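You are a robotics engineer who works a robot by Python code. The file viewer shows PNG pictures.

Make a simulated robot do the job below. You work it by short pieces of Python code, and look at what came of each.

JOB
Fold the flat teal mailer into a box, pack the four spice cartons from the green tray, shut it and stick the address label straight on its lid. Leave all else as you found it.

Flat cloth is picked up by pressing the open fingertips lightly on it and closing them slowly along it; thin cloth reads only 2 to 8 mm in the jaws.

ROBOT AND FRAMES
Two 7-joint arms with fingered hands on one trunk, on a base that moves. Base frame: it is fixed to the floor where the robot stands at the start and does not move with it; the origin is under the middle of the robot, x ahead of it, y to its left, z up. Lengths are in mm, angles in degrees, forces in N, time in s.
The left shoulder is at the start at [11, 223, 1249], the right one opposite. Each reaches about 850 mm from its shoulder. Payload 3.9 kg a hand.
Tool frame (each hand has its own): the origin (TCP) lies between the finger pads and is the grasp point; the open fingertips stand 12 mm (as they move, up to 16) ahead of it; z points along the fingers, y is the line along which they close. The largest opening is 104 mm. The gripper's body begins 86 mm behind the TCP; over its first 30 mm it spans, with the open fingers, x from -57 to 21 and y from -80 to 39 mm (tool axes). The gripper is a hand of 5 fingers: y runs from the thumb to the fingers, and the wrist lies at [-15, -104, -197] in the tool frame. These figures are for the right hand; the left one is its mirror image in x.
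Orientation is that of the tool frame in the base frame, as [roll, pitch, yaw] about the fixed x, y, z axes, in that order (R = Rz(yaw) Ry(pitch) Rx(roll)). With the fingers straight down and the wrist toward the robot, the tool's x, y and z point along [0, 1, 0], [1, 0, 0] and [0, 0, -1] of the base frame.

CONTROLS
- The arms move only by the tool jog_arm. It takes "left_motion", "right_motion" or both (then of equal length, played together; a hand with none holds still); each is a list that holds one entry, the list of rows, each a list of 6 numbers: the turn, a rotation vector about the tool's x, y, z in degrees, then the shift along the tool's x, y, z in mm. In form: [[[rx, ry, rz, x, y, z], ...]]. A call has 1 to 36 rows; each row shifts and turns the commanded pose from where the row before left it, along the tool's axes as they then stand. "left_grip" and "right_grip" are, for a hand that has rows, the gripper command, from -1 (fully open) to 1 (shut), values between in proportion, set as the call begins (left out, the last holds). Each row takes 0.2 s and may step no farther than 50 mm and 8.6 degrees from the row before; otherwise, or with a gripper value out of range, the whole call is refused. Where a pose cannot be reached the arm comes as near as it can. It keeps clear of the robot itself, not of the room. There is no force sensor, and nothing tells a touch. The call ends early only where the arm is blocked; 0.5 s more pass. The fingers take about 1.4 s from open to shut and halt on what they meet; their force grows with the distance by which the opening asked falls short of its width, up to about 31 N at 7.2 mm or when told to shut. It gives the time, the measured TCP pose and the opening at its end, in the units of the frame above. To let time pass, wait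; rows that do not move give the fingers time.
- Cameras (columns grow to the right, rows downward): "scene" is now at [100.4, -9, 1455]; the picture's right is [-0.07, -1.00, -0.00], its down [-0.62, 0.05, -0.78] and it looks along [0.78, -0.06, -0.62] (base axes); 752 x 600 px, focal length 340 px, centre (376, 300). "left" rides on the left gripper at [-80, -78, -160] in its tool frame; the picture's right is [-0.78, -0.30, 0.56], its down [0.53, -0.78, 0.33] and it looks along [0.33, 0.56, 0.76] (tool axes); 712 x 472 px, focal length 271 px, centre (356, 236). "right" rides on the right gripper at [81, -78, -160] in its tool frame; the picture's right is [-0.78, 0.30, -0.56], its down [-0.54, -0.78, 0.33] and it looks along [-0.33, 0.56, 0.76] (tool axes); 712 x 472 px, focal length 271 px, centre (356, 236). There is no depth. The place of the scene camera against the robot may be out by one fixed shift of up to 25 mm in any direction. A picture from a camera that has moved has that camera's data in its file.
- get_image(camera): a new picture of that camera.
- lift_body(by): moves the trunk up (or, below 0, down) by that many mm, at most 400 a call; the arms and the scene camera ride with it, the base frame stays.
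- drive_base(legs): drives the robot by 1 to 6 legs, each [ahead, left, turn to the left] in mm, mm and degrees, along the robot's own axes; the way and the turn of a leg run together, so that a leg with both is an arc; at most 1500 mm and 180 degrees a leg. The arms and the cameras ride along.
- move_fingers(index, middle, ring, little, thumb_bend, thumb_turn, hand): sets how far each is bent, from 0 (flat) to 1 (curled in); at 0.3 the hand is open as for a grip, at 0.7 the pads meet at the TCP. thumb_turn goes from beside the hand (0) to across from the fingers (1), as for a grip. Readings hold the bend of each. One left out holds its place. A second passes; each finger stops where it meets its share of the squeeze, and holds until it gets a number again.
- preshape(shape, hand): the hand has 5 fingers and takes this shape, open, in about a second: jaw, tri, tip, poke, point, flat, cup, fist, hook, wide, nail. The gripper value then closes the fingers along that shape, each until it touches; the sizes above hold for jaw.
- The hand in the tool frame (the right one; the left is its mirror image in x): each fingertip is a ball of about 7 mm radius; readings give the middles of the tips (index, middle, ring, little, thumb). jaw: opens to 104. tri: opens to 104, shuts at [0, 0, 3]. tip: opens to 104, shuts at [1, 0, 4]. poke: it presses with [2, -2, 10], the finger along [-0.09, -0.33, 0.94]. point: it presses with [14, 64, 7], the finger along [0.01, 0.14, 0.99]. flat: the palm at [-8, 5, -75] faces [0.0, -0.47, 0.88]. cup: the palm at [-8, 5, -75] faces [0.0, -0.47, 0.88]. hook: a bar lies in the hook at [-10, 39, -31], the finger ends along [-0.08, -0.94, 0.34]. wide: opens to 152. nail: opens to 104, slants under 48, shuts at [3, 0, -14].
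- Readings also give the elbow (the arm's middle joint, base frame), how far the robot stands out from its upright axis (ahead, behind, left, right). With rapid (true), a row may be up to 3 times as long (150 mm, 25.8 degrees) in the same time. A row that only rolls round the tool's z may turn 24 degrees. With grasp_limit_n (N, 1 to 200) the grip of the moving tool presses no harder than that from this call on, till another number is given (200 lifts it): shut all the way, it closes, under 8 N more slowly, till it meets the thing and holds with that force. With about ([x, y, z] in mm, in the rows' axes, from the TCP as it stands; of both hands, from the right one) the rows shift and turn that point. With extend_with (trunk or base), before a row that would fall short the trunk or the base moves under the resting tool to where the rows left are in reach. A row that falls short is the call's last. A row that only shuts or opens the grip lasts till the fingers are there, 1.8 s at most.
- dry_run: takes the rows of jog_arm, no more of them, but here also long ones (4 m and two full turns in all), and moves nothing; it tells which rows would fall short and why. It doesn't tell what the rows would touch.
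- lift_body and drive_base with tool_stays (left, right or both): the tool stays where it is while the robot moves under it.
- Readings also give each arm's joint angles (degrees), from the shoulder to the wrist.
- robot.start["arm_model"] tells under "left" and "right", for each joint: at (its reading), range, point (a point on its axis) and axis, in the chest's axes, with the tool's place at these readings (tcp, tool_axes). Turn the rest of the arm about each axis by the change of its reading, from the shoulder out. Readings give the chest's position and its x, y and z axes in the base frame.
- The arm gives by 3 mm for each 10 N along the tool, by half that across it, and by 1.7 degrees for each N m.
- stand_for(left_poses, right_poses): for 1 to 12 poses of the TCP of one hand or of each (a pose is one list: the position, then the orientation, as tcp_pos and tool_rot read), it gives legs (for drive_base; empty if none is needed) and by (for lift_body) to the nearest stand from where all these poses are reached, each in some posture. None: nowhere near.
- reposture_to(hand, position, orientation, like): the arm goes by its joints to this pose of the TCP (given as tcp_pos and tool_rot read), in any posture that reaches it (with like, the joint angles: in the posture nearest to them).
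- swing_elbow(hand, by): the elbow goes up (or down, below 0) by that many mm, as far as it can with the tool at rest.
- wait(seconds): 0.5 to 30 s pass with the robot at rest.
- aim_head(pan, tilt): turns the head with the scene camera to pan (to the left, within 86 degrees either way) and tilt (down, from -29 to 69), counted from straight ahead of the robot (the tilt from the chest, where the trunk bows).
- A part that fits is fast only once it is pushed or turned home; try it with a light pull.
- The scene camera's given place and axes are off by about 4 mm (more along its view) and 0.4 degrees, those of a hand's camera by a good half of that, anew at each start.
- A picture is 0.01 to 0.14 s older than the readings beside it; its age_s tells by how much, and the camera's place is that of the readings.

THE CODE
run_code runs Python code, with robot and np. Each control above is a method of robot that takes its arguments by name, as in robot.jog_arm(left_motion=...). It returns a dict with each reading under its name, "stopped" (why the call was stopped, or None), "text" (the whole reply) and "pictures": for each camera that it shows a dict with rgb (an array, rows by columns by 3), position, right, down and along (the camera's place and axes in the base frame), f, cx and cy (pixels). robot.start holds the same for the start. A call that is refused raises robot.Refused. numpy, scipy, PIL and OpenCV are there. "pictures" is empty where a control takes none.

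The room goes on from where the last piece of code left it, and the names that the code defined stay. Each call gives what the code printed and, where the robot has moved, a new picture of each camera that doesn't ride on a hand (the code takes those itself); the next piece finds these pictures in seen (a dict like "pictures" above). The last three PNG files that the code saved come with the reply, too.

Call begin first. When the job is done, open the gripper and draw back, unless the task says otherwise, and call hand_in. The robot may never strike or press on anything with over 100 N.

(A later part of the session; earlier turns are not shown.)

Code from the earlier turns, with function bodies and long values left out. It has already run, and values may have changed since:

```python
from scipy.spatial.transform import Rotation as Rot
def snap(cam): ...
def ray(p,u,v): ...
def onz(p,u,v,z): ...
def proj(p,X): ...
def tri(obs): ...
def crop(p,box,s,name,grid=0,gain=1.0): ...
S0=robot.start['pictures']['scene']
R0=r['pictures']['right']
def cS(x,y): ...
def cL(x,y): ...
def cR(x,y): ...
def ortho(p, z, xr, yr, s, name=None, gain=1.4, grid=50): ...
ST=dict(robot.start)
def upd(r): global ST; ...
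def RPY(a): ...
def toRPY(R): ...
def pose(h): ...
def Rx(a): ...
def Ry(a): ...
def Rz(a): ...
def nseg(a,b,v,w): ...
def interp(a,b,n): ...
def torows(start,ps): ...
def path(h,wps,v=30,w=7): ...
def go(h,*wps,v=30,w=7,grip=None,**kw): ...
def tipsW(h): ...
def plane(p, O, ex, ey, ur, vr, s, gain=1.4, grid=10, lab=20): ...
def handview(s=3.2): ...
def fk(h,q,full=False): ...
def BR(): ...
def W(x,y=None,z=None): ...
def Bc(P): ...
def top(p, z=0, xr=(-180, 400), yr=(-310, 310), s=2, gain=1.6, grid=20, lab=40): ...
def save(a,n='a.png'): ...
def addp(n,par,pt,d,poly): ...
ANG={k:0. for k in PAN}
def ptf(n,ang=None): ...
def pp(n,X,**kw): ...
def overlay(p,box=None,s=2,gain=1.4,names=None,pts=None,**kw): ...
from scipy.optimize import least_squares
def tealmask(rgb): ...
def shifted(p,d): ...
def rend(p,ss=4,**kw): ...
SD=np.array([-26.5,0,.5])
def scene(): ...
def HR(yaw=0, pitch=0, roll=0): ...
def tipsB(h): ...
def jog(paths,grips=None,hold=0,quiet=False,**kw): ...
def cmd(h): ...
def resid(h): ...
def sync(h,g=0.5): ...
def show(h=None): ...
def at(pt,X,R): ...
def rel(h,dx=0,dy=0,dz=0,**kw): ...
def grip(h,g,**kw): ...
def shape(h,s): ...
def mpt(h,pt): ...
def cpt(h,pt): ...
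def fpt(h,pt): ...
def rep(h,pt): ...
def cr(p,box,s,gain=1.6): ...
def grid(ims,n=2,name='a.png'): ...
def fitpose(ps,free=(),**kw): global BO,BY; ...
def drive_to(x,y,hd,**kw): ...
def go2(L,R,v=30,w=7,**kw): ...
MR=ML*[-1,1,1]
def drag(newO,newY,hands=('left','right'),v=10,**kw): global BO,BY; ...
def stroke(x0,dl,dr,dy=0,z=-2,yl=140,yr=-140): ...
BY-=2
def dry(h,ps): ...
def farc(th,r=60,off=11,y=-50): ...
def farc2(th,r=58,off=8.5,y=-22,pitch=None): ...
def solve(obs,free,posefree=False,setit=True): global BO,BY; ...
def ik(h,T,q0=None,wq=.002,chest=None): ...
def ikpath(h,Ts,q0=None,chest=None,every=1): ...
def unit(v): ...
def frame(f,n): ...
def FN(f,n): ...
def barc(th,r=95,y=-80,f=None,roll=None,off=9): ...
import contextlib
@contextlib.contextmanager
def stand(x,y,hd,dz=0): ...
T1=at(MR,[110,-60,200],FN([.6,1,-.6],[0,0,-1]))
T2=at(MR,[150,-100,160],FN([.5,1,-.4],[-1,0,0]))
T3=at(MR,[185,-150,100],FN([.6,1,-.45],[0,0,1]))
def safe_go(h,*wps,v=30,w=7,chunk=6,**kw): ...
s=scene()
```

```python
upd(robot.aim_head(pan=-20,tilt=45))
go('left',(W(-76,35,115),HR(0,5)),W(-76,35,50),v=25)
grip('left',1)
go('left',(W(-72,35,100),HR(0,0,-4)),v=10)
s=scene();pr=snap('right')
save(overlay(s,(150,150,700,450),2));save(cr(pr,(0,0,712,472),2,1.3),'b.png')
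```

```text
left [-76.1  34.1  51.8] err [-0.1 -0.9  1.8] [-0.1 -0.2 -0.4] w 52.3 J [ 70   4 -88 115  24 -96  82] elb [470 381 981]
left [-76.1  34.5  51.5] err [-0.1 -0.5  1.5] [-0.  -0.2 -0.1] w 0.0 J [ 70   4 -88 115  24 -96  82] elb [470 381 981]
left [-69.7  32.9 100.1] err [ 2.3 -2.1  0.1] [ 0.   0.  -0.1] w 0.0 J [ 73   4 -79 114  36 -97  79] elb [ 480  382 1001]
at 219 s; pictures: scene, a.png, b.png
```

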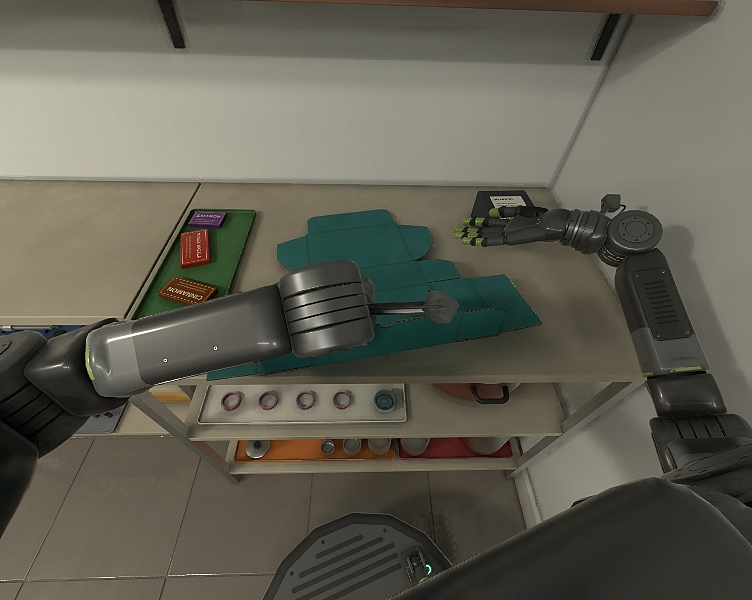

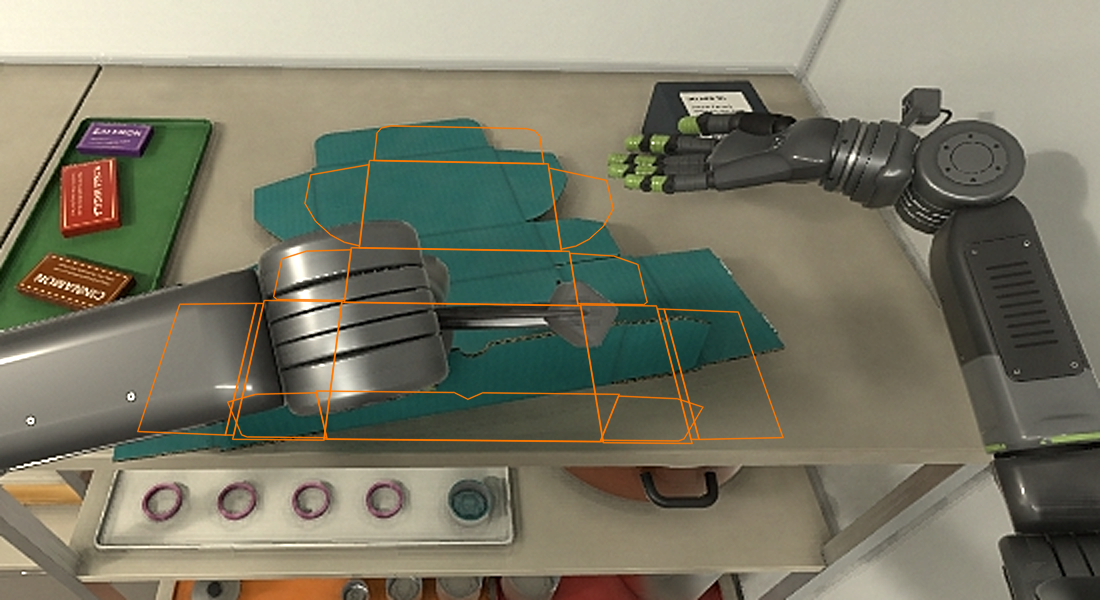

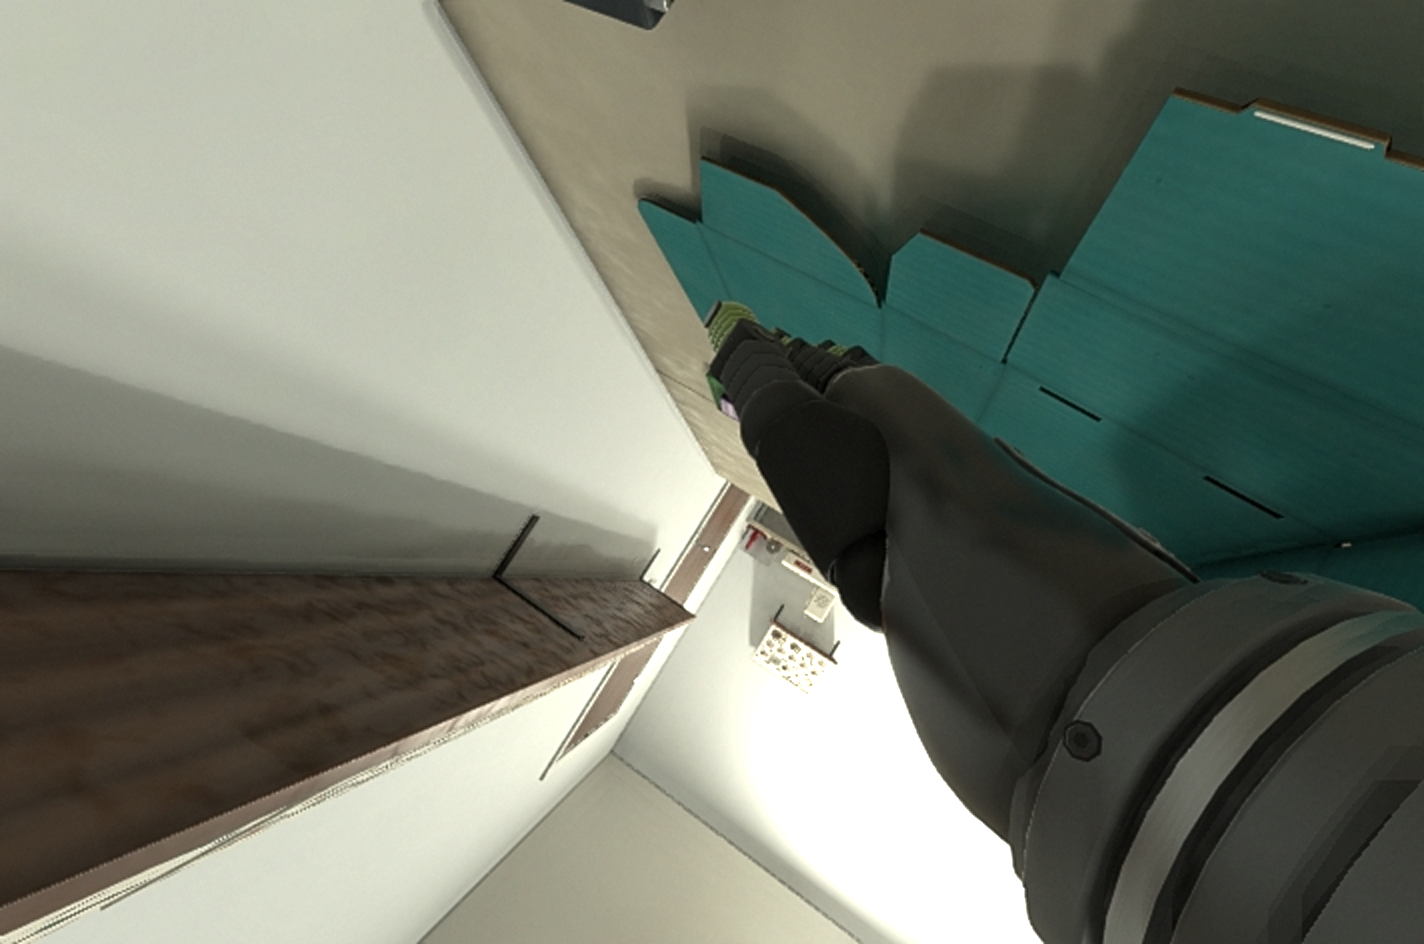

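```python
def fit6(obs,free=()):
    def tf(x,n,P):
        k={m:ANG[m]+v for m,v in zip(free,x[6:])}
        return pp(n,[list(a)+[0] for a in P],**k)@Rot.from_rotvec(np.radians(x[3:6])).as_matrix().T+x[:3]
    def f(x):
        res=[]
        for p,uv,n,*P in obs:
            q=proj(p,W(tf(x,n,P)));uv=np.array(uv,float)
            if len(P)==1: res+=list(q[0]-uv)
            else:
                d=unit(q[1]-q[0]);res.append(d[0]*(uv-q[0])[1]-d[1]*(uv-q[0])[0])
        return np.r_[res,.03*x[6:]]
    r=least_squares(f,np.zeros(6+len(free)));print(r.x,'res',r.fun)
    return lambda n,*P: tf(r.x,n,P)
h2=lambda x,y:(x/2,y/2);g2=lambda x,y:(150+x/2,150+y/2)
tf=fit6([(pr,h2(1175,91),'Ir',(70.5,-278)),(pr,h2(1048,273),'Sr',(77,-196.5)),(pr,h2(1005,361),'floor',(77,-119)),(pr,h2(920,230),'Ber',(134,-188)),
 (pr,h2(879,305),'lid',(153,-110)),(pr,h2(701,158),'Wr',(271,-175.5)),(pr,h2(778,188),'Wr',(221,-175.5)),
 (s,g2(710,249),'Ir',(70.5,-278)),(s,g2(783,349),'Ir',(-70.5,-278)),(s,g2(113,461),'Il',(-70.5,278)),(s,g2(254,188),'Wl',(271,175.5))],free=('B','lid','Sr','Sl'))
for n,P in [('Ir',(70.5,-278)),('Sr',(77,-196.5)),('Ber',(82,-188)),('Ber',(134,-188)),('lid',(153,-110)),('Wr',(192,-160)),('Wr',(221,-175.5)),('Wr',(271,-175.5)),('lid',(200,-70)),('Il',(70,278)),('Il',(-70,278))]: print(n,P,tf(n,P))
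print(ST['left_fingertips'])
```

```text
[11.  10.4 34.6 -1.8  6.2 10.5 -0.8  2.5 -0.6 -2. ] res [-1.1 -0.6  1.3  0.2  0.5  0.6  1.2  1.2  2.4  1.1  1.7  0.5 -1.7 -0.  -2.1 -1.  -2.2 -1.   3.3 -2.3  2.  -0.6 -0.   0.1 -0.  -0.1]
Ir (70.5, -278) [[ 130.6 -250.2   31.3]]
Sr (77, -196.5) [[ 122.2 -168.9   29.6]]
Ber (82, -188) [[ 125.6 -159.6   29.5]]
Ber (134, -188) [[ 176.3 -150.3   23.1]]
lid (153, -110) [[180.6 -70.2  19.1]]
Wr (192, -160) [[ 228.  -112.3   17. ]]
Wr (221, -175.5) [[ 259.2 -122.3   15.1]]
Wr (271, -175.5) [[ 308.2 -113.3   11.1]]
lid (200, -70) [[219.3 -22.4  14.5]]
Il (70, 278) [[ 27.9 295.9  15.5]]
Il (-70, 278) [[-108.9  270.7   30.9]]
[[-6.1, 6.2, 3.4], [9.3, 4.5, 2.9], [27.5, 0.7, -1.3], [41.3, 1.9, -12.8], [-1.9, -6.5, 2.2]]
at 219 s; pictures: none, as the robot has not moved
```

```python
go('left',(W(-74,38,112),HR(-10.5,0,-8)),v=10,w=3)
s=scene();pr=snap('right')
save(overlay(s,(150,150,700,450),2));save(cr(pr,(0,0,712,472),2,1.3),'b.png')
```

```text
left [-73.6  37.3 110.7] err [ 0.4 -0.7 -1.3] [-0.1 -0.2  0.3] w 0.0 J [ 73  10 -75 116  42 -88  69] elb [ 472  412 1000]
at 220 s; pictures: scene, a.png, b.png
```

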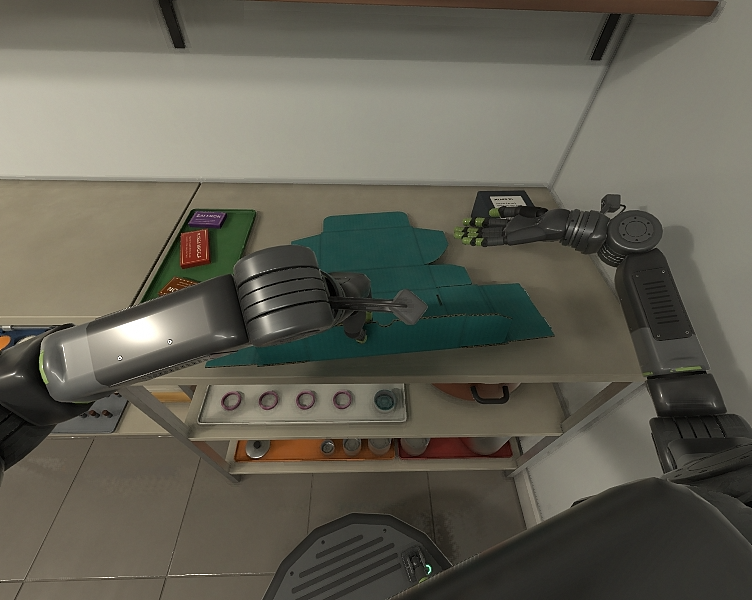

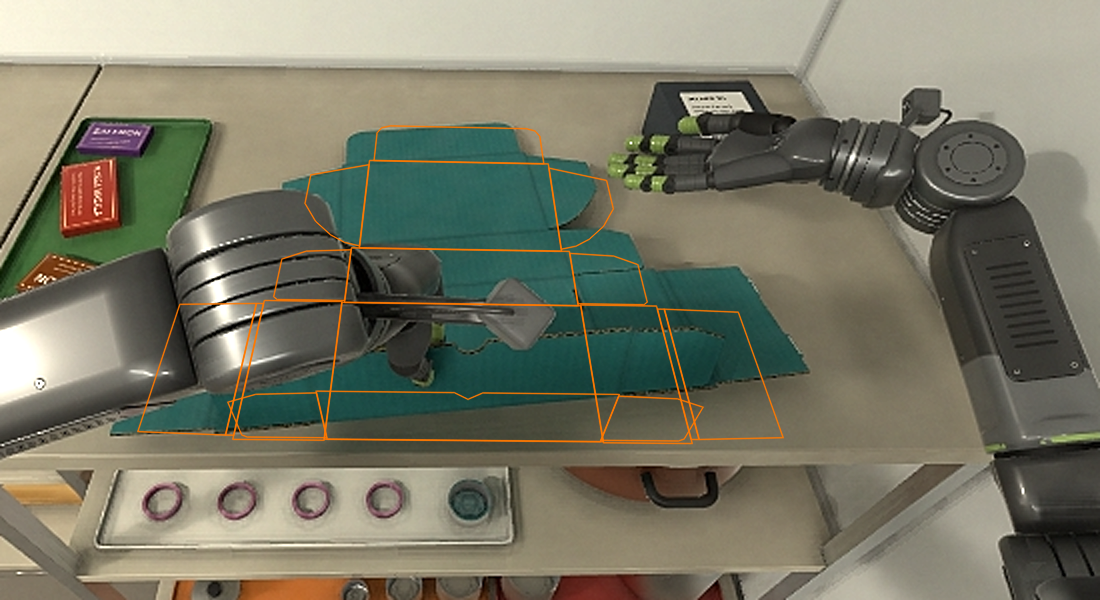

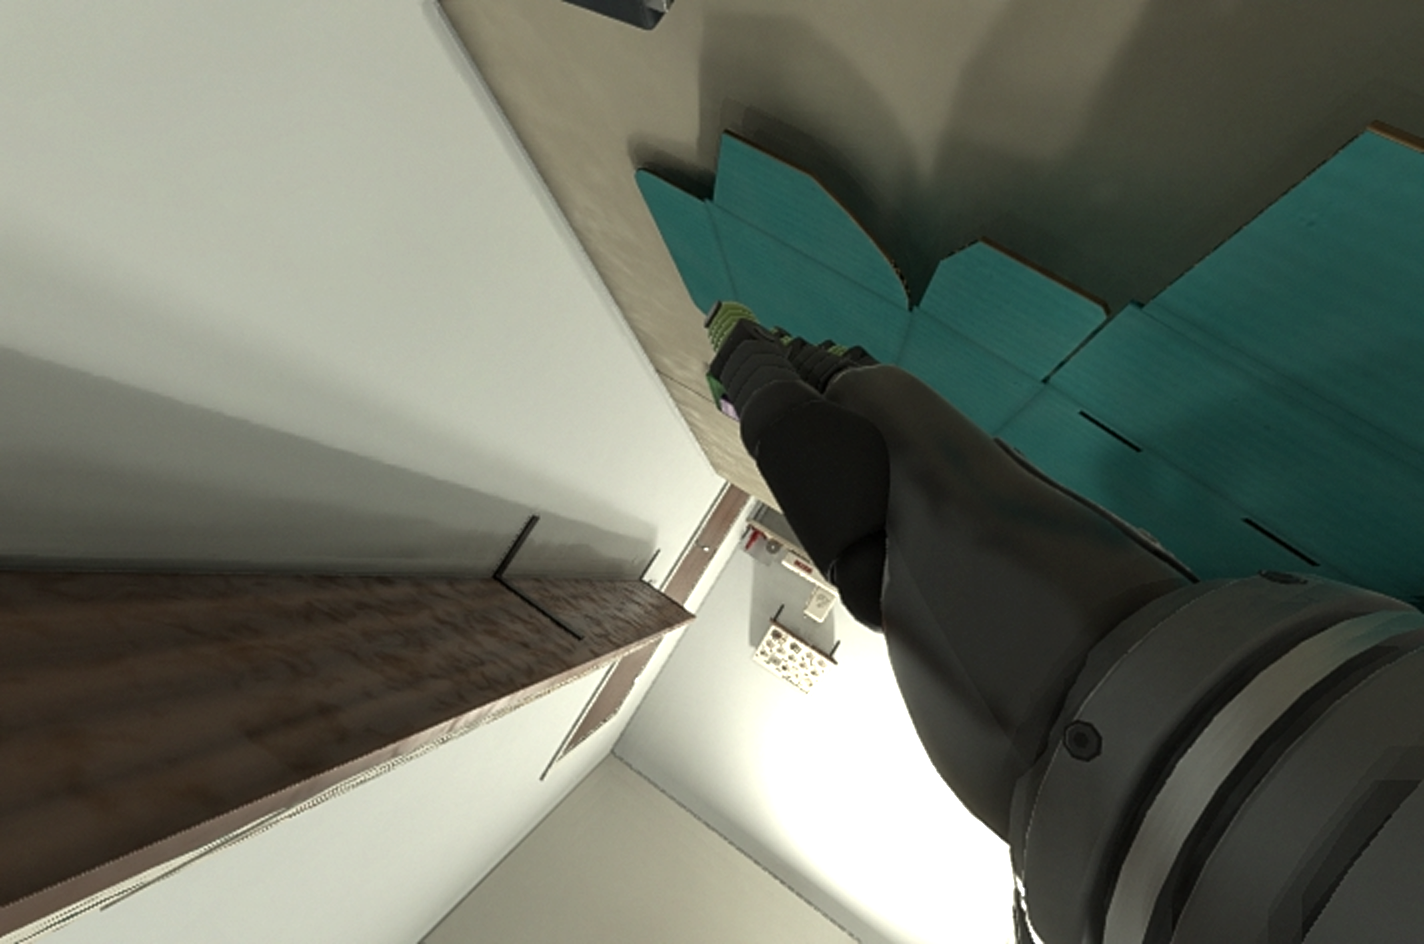

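```python
tf=fit6([(pr,h2(1368,126),'Ir',(70.5,-278)),(pr,h2(1130,305),'Sr',(77,-196.5)),(pr,h2(1044,381),'floor',(77,-119)),(pr,h2(980,241),'Ber',(134,-188)),
 (pr,h2(911,310),'lid',(153,-110)),(pr,h2(722,131),'Wr',(271,-175.5)),(pr,h2(810,175),'Wr',(221,-175.5)),
 (s,g2(738,267),'Ir',(70.5,-278)),(s,g2(808,372),'Ir',(-70.5,-278)),(s,g2(110,435),'Il',(-70.5,278)),(s,g2(284,184),'Wl',(271,175.5))],free=('B','lid','Sr','Sl'))
for n,P in [('Ir',(70.5,-278)),('Sr',(77,-196.5)),('Ber',(82,-188)),('Ber',(134,-188)),('Ber',(146,-164)),('lid',(153,-110)),('Wr',(171,-141)),('Wr',(192,-160)),('Wr',(221,-175.5)),('Wr',(271,-175.5)),('lid',(200,-70)),('Il',(70,278)),('Il',(-70,278))]: print(n,P,tf(n,P))
T=at(MR,[185,-180,9],FN([.45,1,-.36],[0,0,1]))
print(Bc(np.array(ST['right_fingertips'])@T[1].T+T[0]),Bc(T[0]+T[1]@[81,-78,-160]));ikpath('right',[T]);
```

```text
[ 2.7  4.2 43.2 -3.   8.2  4.8 -0.3  2.9 -0.9 -0.4] res [-0.5 -0.5  0.1 -0.5  1.1  1.1  0.9  1.1  1.5  0.7  2.1  1.1 -0.9 -0.1 -1.3 -1.7 -2.2 -1.1  3.8 -2.2  1.5 -0.6 -0.   0.1 -0.  -0. ]
Ir (70.5, -278) [[  96.4 -266.9   43.5]]
Sr (77, -196.5) [[  95.8 -185.2   40. ]]
Ber (82, -188) [[ 100.1 -176.3   40.1]]
Ber (134, -188) [[ 151.4 -172.1   32.3]]
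Ber (146, -164) [[ 161.1 -147.3   29.4]]
lid (153, -110) [[163.2 -93.   25.9]]
Wr (171, -141) [[ 183.8 -122.3   25.5]]
Wr (192, -160) [[ 206.3 -139.5   24.3]]
Wr (221, -175.5) [[ 236.4 -152.5   22.2]]
Wr (271, -175.5) [[ 286.  -148.3   17.2]]
lid (200, -70) [[206.3 -49.3  19.3]]
Il (70, 278) [[ 47.2 286.4  19. ]]
Il (-70, 278) [[-90.9 275.1  39.2]]
[[ 200.7 -197.    18.9]
 [ 184.1 -181.3    9. ]
 [ 160.7 -177.9   15.1]
 [ 131.5 -189.8   26.2]
 [ 211.1 -246.6   36.8]] [ 179.2 -416.6   87.7]
0 [ 16  39  21  66 115 -77  94] e0.0 elb [ 380 -317  875] wrist [  73 -418   89]
at 220 s; pictures: none, as the robot has not moved
```

```python
go('left',(W(-76,38,128),HR(-12,0,-9)),v=10,w=3)
Rs=FN([.42,1,-.33],[0,0,1])
safe_go('right',at(MR,[200,-168,60],Rs),at(MR,[200,-168,10],Rs),v=15)
s1=scene()
safe_go('right',at(MR,[203,-135,10],Rs),v=10)
s=scene();pr=snap('right')
grid([cr(s1,(350,170,690,370),3,1.3),cr(s,(350,170,690,370),3,1.3)],1);save(cr(pr,(0,0,712,472),2,1.3),'b.png')
```

```text
left [-75.4  38.3 126. ] err [ 0.6  0.3 -2. ] [ 0.2 -0.2 -0. ] w 0.0 J [ 74  10 -73 117  44 -88  67] elb [ 472  416 1003]
right [ 191.3 -212.   109. ] err [-1.8  0.3 -0.1] [-0.   0.1 -0.3] w 0.0 J [ 20  39  18  62 116 -78  92] elb [ 396 -313  879]
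right [ 194.6 -179.7  110.6] err [-1.5 -0.4  1.5] [-0.3  0.  -0.2] w 0.0 J [ 20  36  16  66 114 -74  95] elb [ 397 -298  873]
at 225 s; pictures: scene, a.png, b.png
```

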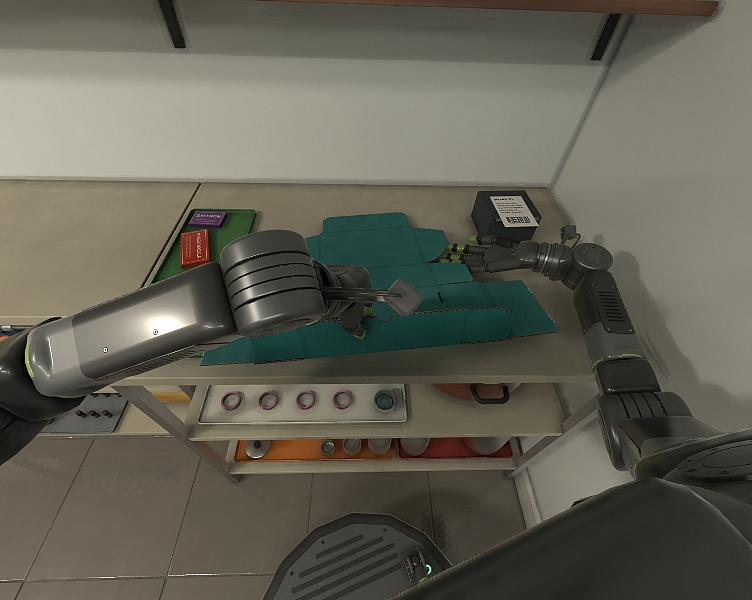

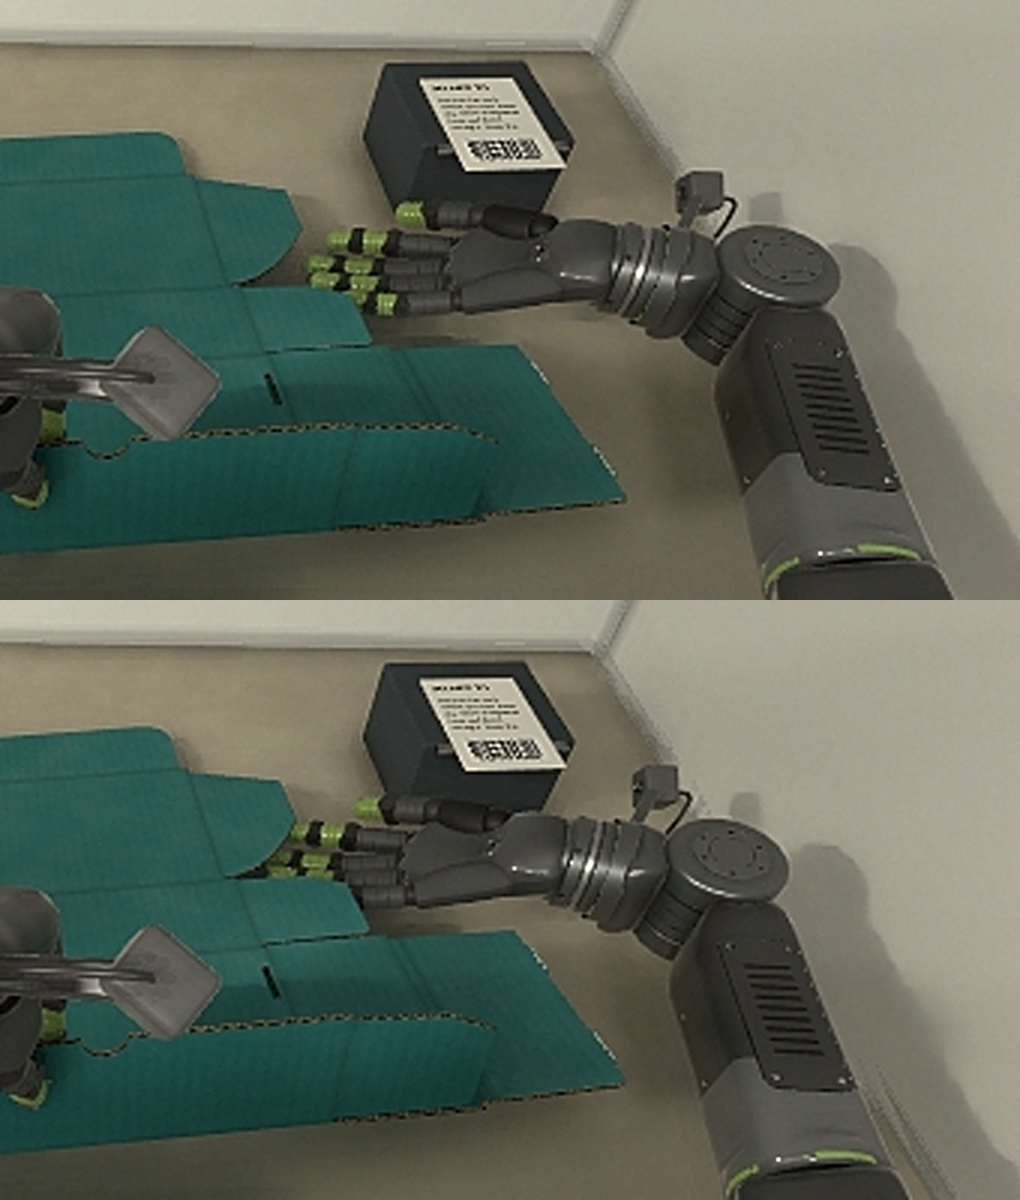

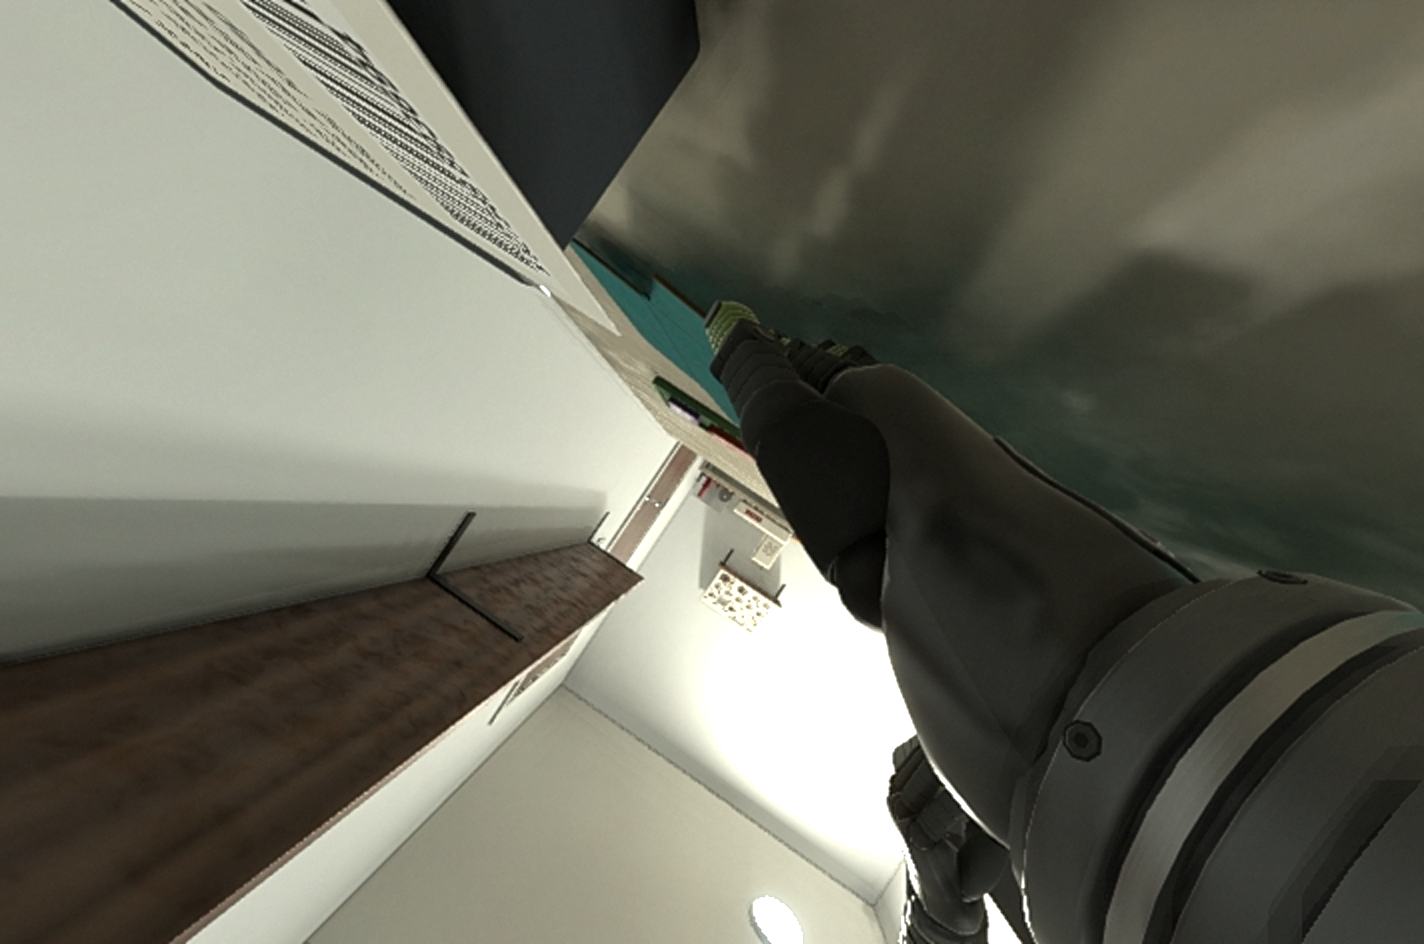

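```python
S0s=shifted(S0,SD)
LAB=[]
for a,b in [((1126/3,229/3),(190+1031/4,240+115/4)),((1202/3,309/3),(190+1127/4,240+115/4)),((1158/3,387/3),(190+1162/4,240+203/4)),((1069/3,300/3),(190+1057/4,240+206/4))]:
    X,e=tri([(R0,*a),(S0s,*b)]);LAB.append(X);print(X,e,Bc(X))
print('cam',cmd('right')[0]+cmd('right')[1]@[81,-78,-160])
safe_go('right',at(MR,[192,-100,10],Rs),v=10)
go('left',(W(-78,36,62),HR(-12,3,-6)),v=10,w=3)
s=scene();save(overlay(s,(150,150,700,450),2))
```

```text
[ 963.2 -303.6  854.5] [1.6, 1.6] [ 353.6 -258.    69.5]
[ 963.2 -382.3  850.9] [1.4, 1.4] [ 364.5 -335.9   65.9]
[ 844.  -372.9  853.1] [0.9, 0.9] [ 245.1 -343.2   68.1]
[ 841.5 -293.7  857.5] [0.2, 0.2] [ 231.6 -265.2   72.5]
cam [ 797.6 -396.6  868.9]
right [ 184.  -144.4  109. ] err [-1.1 -0.  -0.1] [-0.3  0.  -0.2] w 0.0 J [ 18  34  15  74 112 -69  98] elb [ 388 -289  859]
left [-77.2  33.6  62.1] err [ 0.8 -2.4  0.1] [-0.2  0.   0. ] w 0.0 J [ 68  11 -82 116  32 -83  69] elb [459 416 974]
at 228 s; pictures: scene, a.png
```

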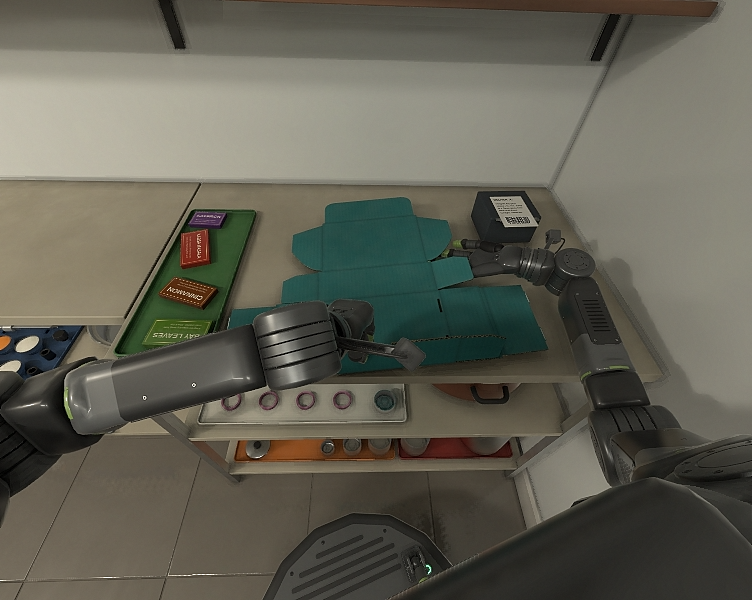

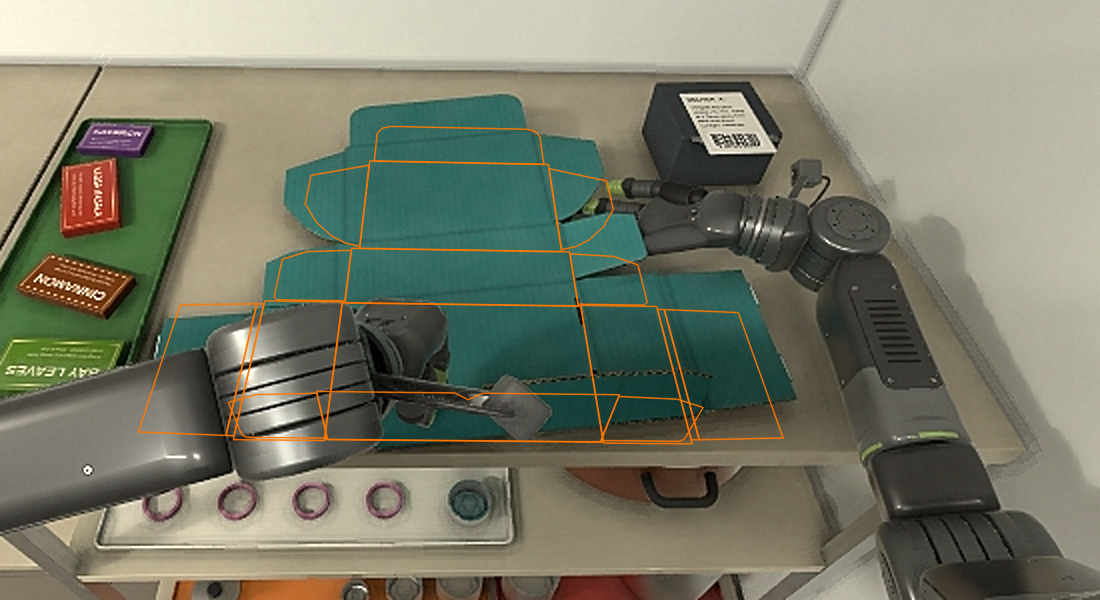

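```python
safe_go('right',at(MR,[182,-65,11],FN([.33,1,-.28],[0,0,1])),v=10)
go('left',(W(-78,32,52),HR(-14,3,-2)),v=10,w=3)
grip('left',0.1)
rel('left',dz=70)
def hold_shape(h):
    upd(robot.move_fingers(index=.3,middle=.3,ring=.3,little=.3,thumb_bend=.34,thumb_turn=.23,hand=h));print(ST[h+'_fingertips'])
hold_shape('left')
s=scene();save(overlay(s,(150,150,700,450),2));save(overlay(snap('left'),s=2),'b.png')
```

```text
right [ 176.  -114.1  109.8] err [-1.5 -1.   1.3] [-0.1  0.  -0. ] w 0.0 J [ 20  31  13  72 113 -72  96] elb [ 396 -275  857]
left [-77.3  31.1  53.6] err [ 0.7 -0.9  1.6] [-0.1 -0.3  0.5] w 0.0 J [ 68   9 -84 115  30 -85  68] elb [462 406 974]
left [-75.8  31.1  50.1] err [ 2.2 -0.9 -1.9] [-0.2 -0.1  0.1] w 45.6 J [ 68   9 -84 115  30 -84  68] elb [462 406 974]
left [-78.5  31.8 120. ] err [-0.5 -0.2 -2. ] [-0.2 -0.1  0.1] w 45.6 J [ 75   7 -78 118  39 -91  67] elb [ 478  397 1007]
[[-6.1, 55.1, 3.7], [11.0, 59.2, 3.3], [27.4, 60.5, -0.1], [42.2, 57.1, -19.1], [-60.5, -54.0, -11.7]]
at 235 s; pictures: scene, a.png, b.png
```

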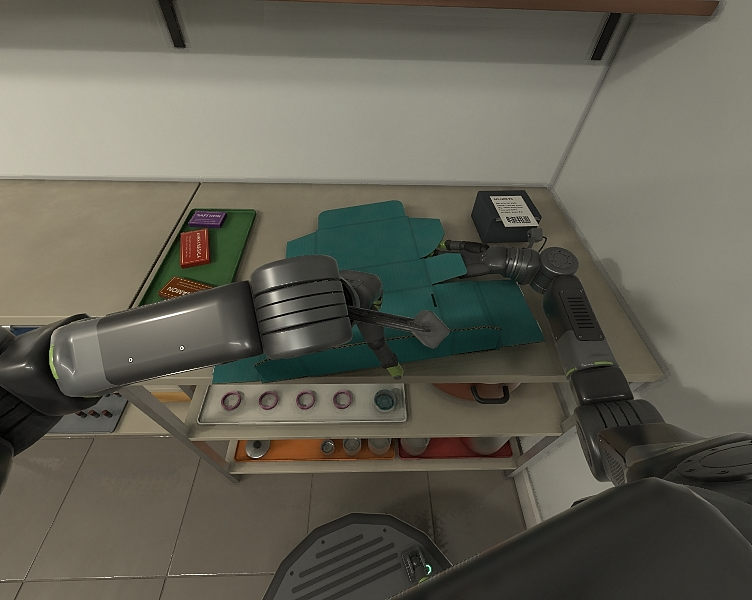

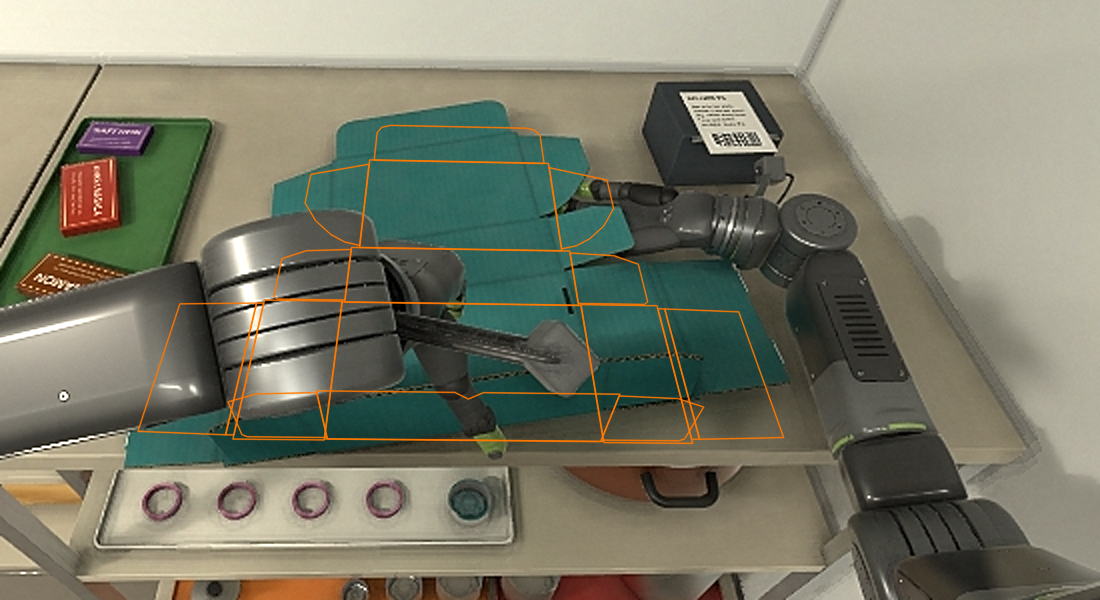

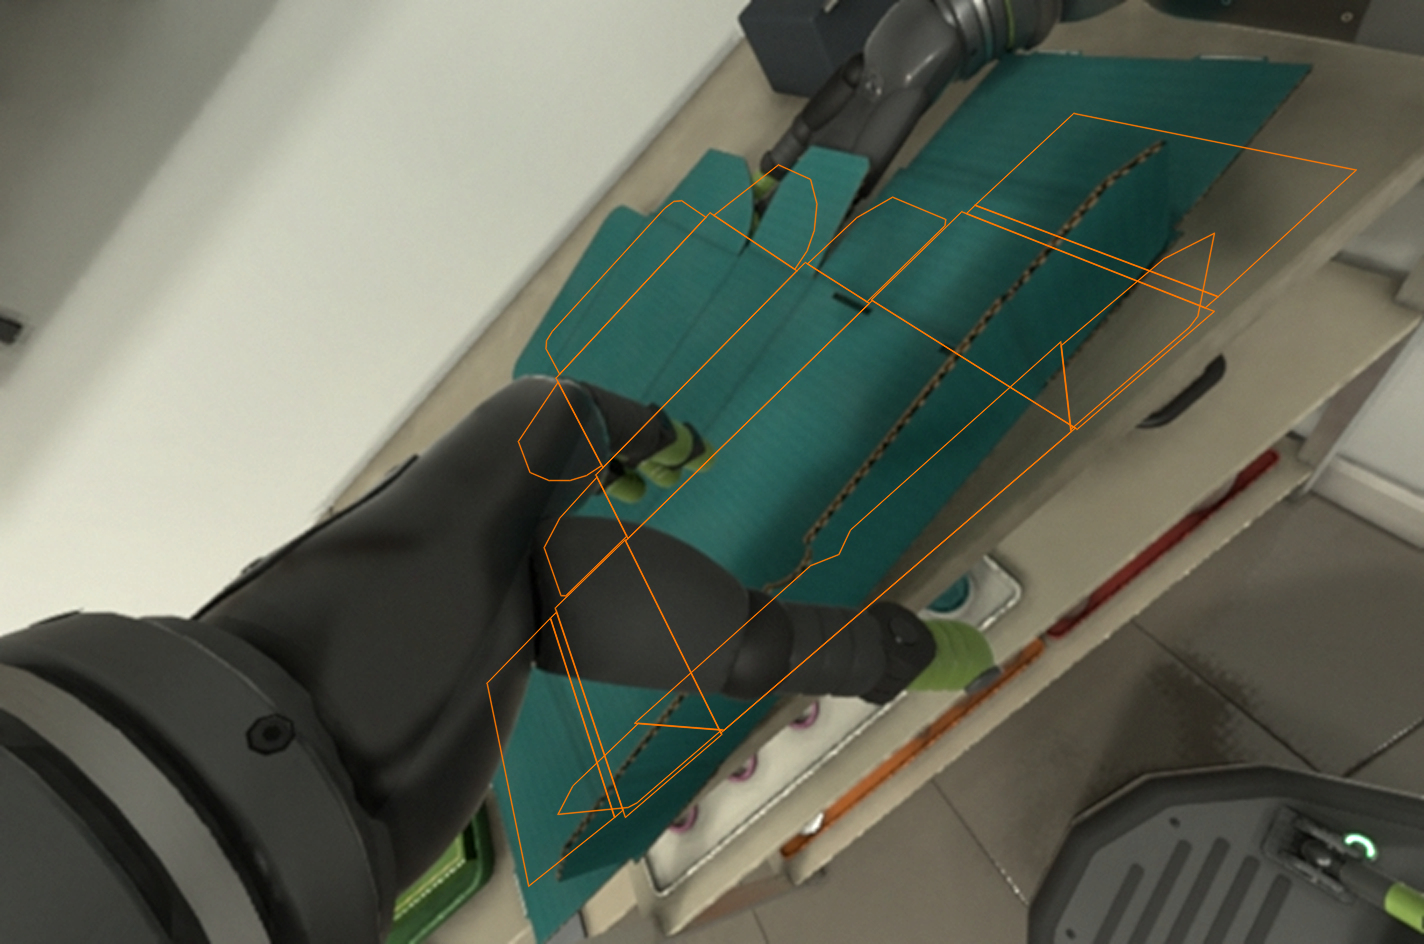

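```python
pl=snap('left')
def hold_shape(h):
    shape(h,'flat');upd(robot.move_fingers(index=.3,middle=.3,ring=.3,little=.3,hand=h));print(ST[h+'_fingertips'])
hold_shape('left')
tf=fit6([(pl,h2(1311,66),'Ir',(-70.5,-278)),(pl,h2(1008,56),'Ir',(70.5,-278)),(pl,h2(894,169),'Sr',(77,-196.5)),(pl,h2(852,304),'floor',(40.5,-113.5)),(pl,h2(1165,142),'Fer',(-134,-188)),
 (pl,h2(740,254),'lid',(153,-110)),(pl,h2(710,150),'Wr',(271,-175.5)),(pl,h2(560,880),'Fel',(-80,187)),
 (s,g2(736,260),'Ir',(70.5,-278)),(s,g2(790,380),'Ir',(-70.5,-278)),(s,g2(125,467),'Il',(-70.5,278)),(s,g2(274,185),'Wl',(271,175.5)),(s,g2(581,138),'Wr',(271,-175.5))],free=('B','lid','Sr','Sl','Wr','F'))
for n,P in [('Ir',(70.5,-278)),('floor',(0,0)),('floor',(76,-119)),('floor',(-76,-119)),('floor',(76,119)),('floor',(-76,119)),('lid',(153,-110)),('Il',(70,278)),('Il',(-70,278))]: print(n,P,tf(n,P))
print(tipsB('right'))
```

```text
[[-5.9, 58.5, 2.2], [10.9, 61.9, 3.9], [28.1, 59.5, 0.1], [46.9, 56.7, -19.5], [-41.0, 55.9, -46.2]]
[ -6.3  16.9  49.2   0.    0.2   5.1  -1.9 -10.1   2.5 -18.9  24.2   2.5] res [ 4.4  0.  -1.  -0.6  2.1  1.4 -3.7 -0.1  0.3 -1.6 -1.9  1.2 -2.4  4.8  2.7 -3.6 -3.6  0.2 -0.2  2.   0.7 -1.2 -2.  -5.7 -4.1  1.4 -0.1 -0.3  0.1 -0.6  0.7
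  0.1]
Ir (70.5, -278) [[  88.4 -253.7   55.5]]
floor (0, 0) [[-6.3 16.9 49.2]]
floor (76, -119) [[ 79.9 -95.   48.9]]
floor (-76, -119) [[ -71.6 -108.4   49.4]]
floor (76, 119) [[ 58.9 142.1  49.1]]
floor (-76, 119) [[-92.5 128.7  49.6]]
lid (153, -110) [[155.7 -79.2  45.9]]
Il (70, 278) [[ 39.5 291.5  -2.1]]
Il (-70, 278) [[-100.   279.1   -1.6]]
[[ 197.7  -81.9   23. ]
 [ 179.3  -67.5   12. ]
 [ 155.7  -66.7   17.7]
 [ 128.1  -82.1   28.3]
 [ 208.  -127.9   34.2]]
at 238 s; pictures: scene
```

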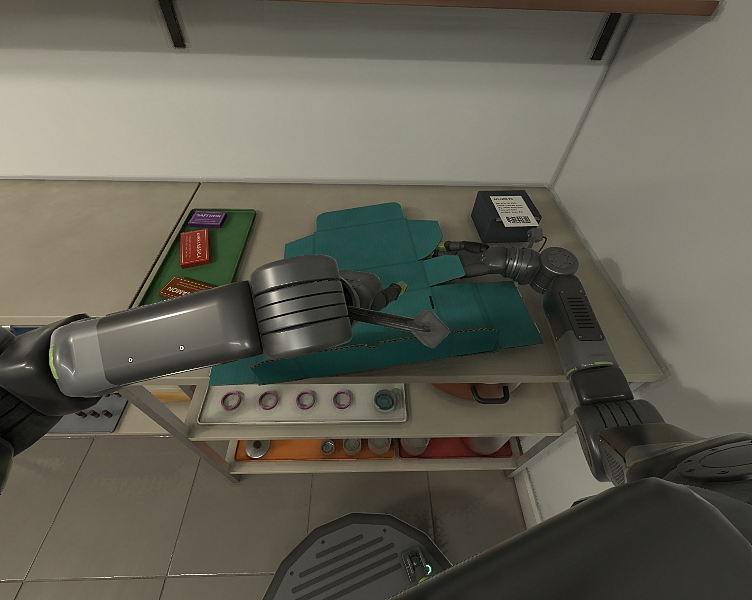

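```python
HL=np.array([11,60,3.7])
Rh=HR(-8,0)
go('left',at(HL,[8,10,100],Rh),at(HL,[8,10,50],Rh),v=30,quiet=True)
go('left',at(HL,[8,10,0],Rh),v=10)
print(tipsB('left'))
s=scene();pl=snap('left');save(overlay(s,(150,150,700,450),2));save(overlay(pl,s=2),'b.png')
```

```text
left [-50.8   5.8  13.6] err [ 2.2 -1.6  9.9] [-0.1 -2.5 -0.3] w 45.2 J [ 67   1 -88 103  25 -84  72] elb [468 360 966]
[[  6.6  -9.   12.8]
 [  9.2   9.8  12.5]
 [ 12.1  25.1  16.2]
 [  7.4  43.8  33. ]
 [ -3.3 -42.6  62.7]]
at 241 s; pictures: scene, a.png, b.png
```

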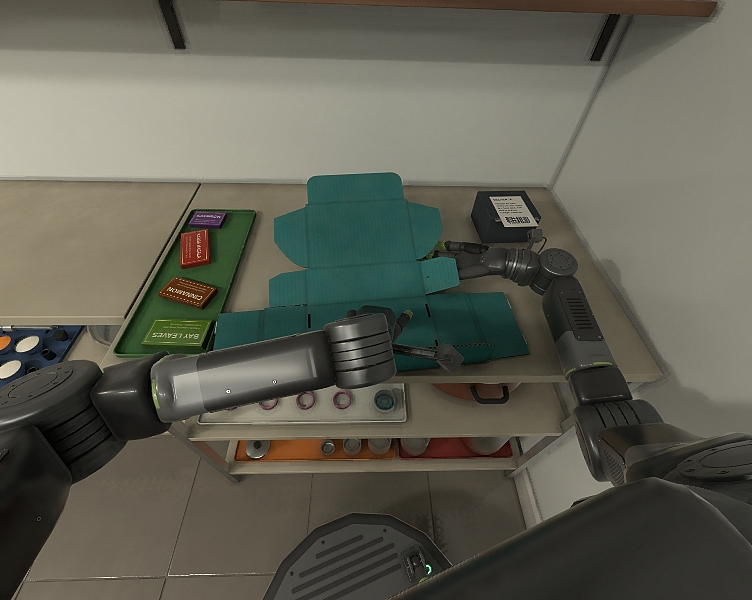

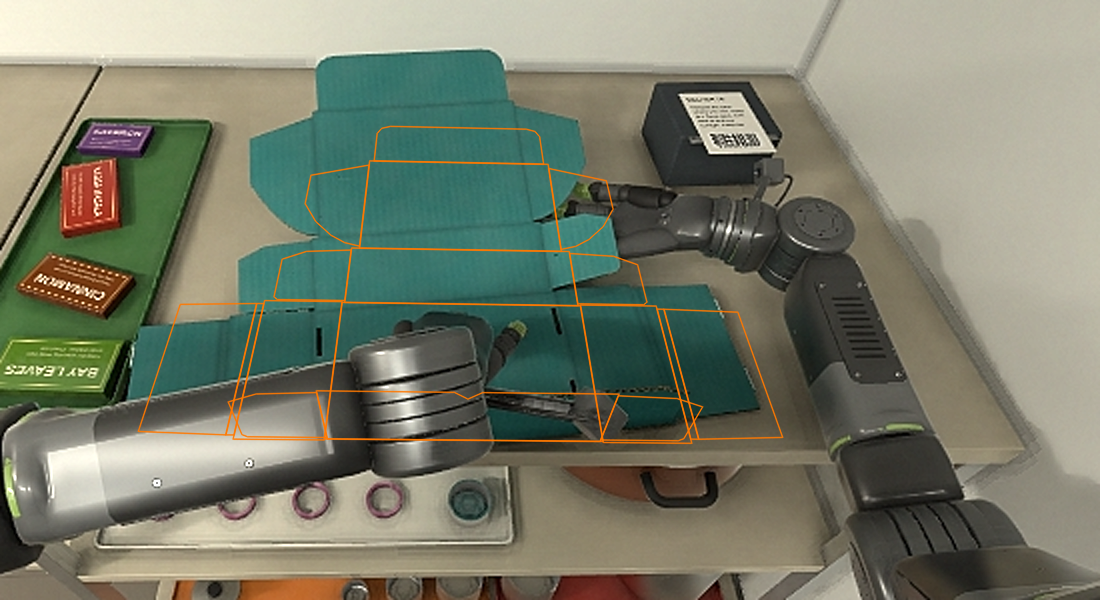

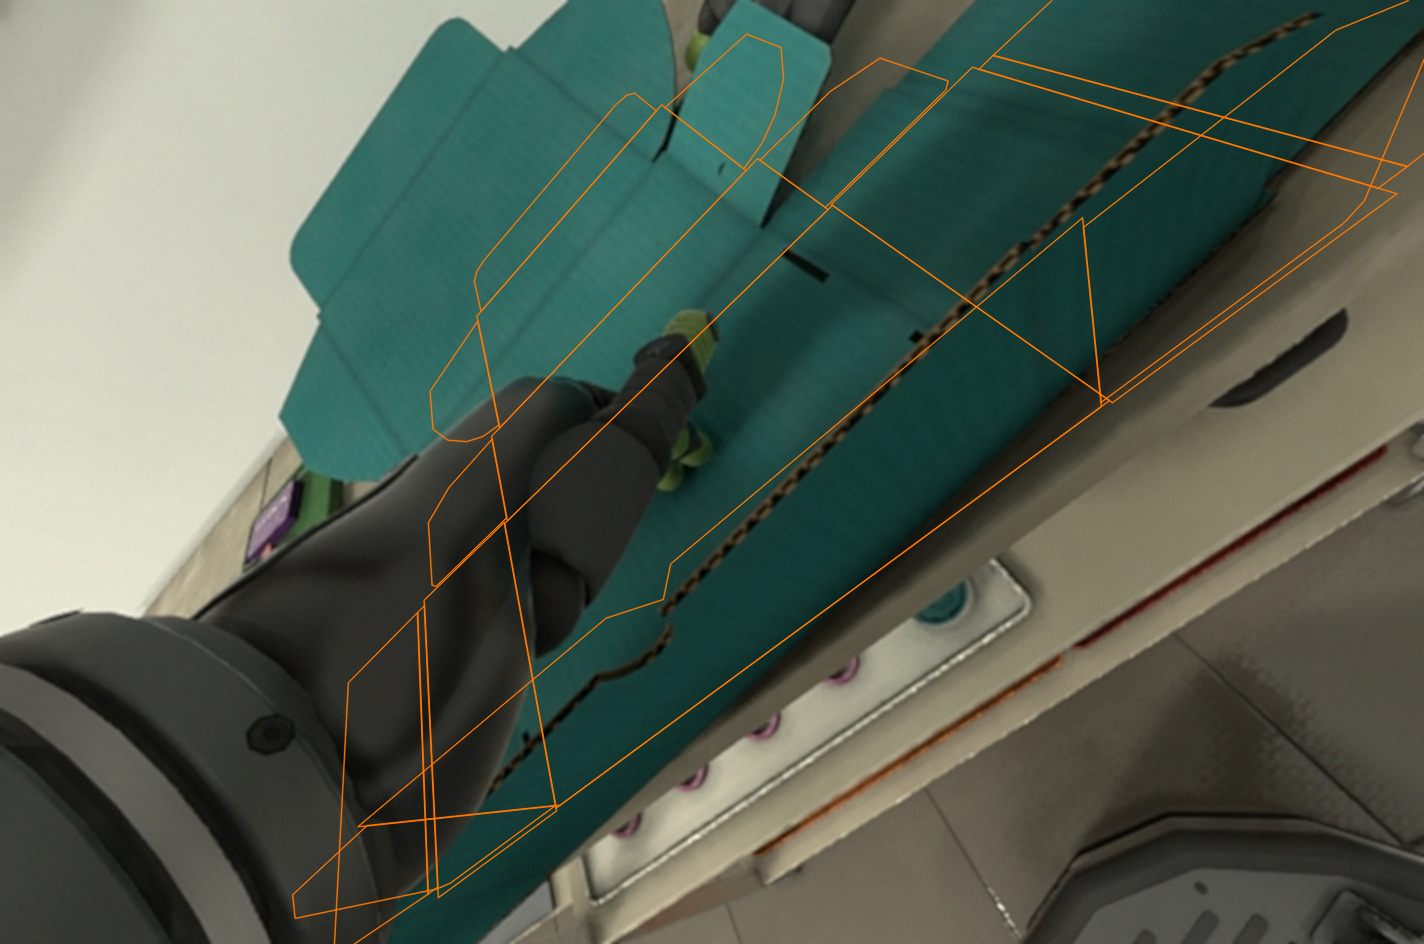

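```python
BO=W(-3,20,0);BY=BY+2.5
def barc(th,r=120,y=-75,f=None,roll=None,off=9):
    t=np.radians(th)
    X=[76+r*np.cos(t)+off*np.sin(t),y,-2+r*np.sin(t)-off*np.cos(t)]
    if f is None: f=[np.interp(th,[0,30,60,90,135],v) for v in([.3,.12,-.03,-.12,-.1],[1,1,1,1,1],[-.25,-.12,-.08,-.1,-.25])]
    a=np.radians(th if roll is None else roll)
    return at(MR,X,FN(f,[-np.sin(a),0,np.cos(a)]))
print(tipsB('right'))
Ts=[barc(t) for t in (22,45,60,75,90,105,120,135)];ikpath('right',Ts)
for T in Ts[:2]: print(T[0]+T[1]@[81,-78,-160],Bc(np.array(ST['right_fingertips'])@T[1].T+T[0]))
```

```text
[[ 196.  -110.7   21.5]
 [ 178.4  -95.6   10.2]
 [ 154.7  -93.8   15.5]
 [ 126.5 -109.7   15.5]
 [ 208.3 -160.4   34.8]]
0 [ 37  30   8  47 114 -95  65] e0.0 elb [ 469 -255  891] wrist [ 144 -344   69]
1 [  40   32    8   47  114 -106   46] e0.0 elb [ 480 -259  903] wrist [ 156 -349   97]
2 [  40   32    8   51  115 -112   34] e0.0 elb [ 477 -263  903] wrist [ 155 -350  113]
3 [  35   35    6   59  118 -112   23] e0.0 elb [ 459 -280  898] wrist [ 141 -349  131]
4 [  31   38    5   67  119 -112   10] e0.0 elb [ 440 -294  893] wrist [ 123 -347  141]
5 [  23   38    9   78  115 -110    0] e0.0 elb [ 410 -304  881] wrist [  91 -345  154]
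6 [  17   38   13   87  111 -109  -13] e0.0 elb [ 382 -309  870] wrist [  59 -343  159]
7 [  11   37   16   94  105 -107  -27] e0.0 elb [ 355 -311  861] wrist [  31 -340  157]
[ 853.2 -308.3  894.9] [[ 205.9  -87.1   52. ]
 [ 190.3  -76.5   34.3]
 [ 166.7  -81.4   30.5]
 [ 145.8 -104.2   20.9]
 [ 225.3 -132.4   71.1]]
[ 836.  -299.2  954.1] [[ 176.2  -85.1   98.7]
 [ 167.3  -76.6   76.1]
 [ 148.2  -85.    63.5]
 [ 136.8 -110.5   47.1]
 [ 194.  -127.4  125.1]]
at 241 s; pictures: none, as the robot has not moved
```

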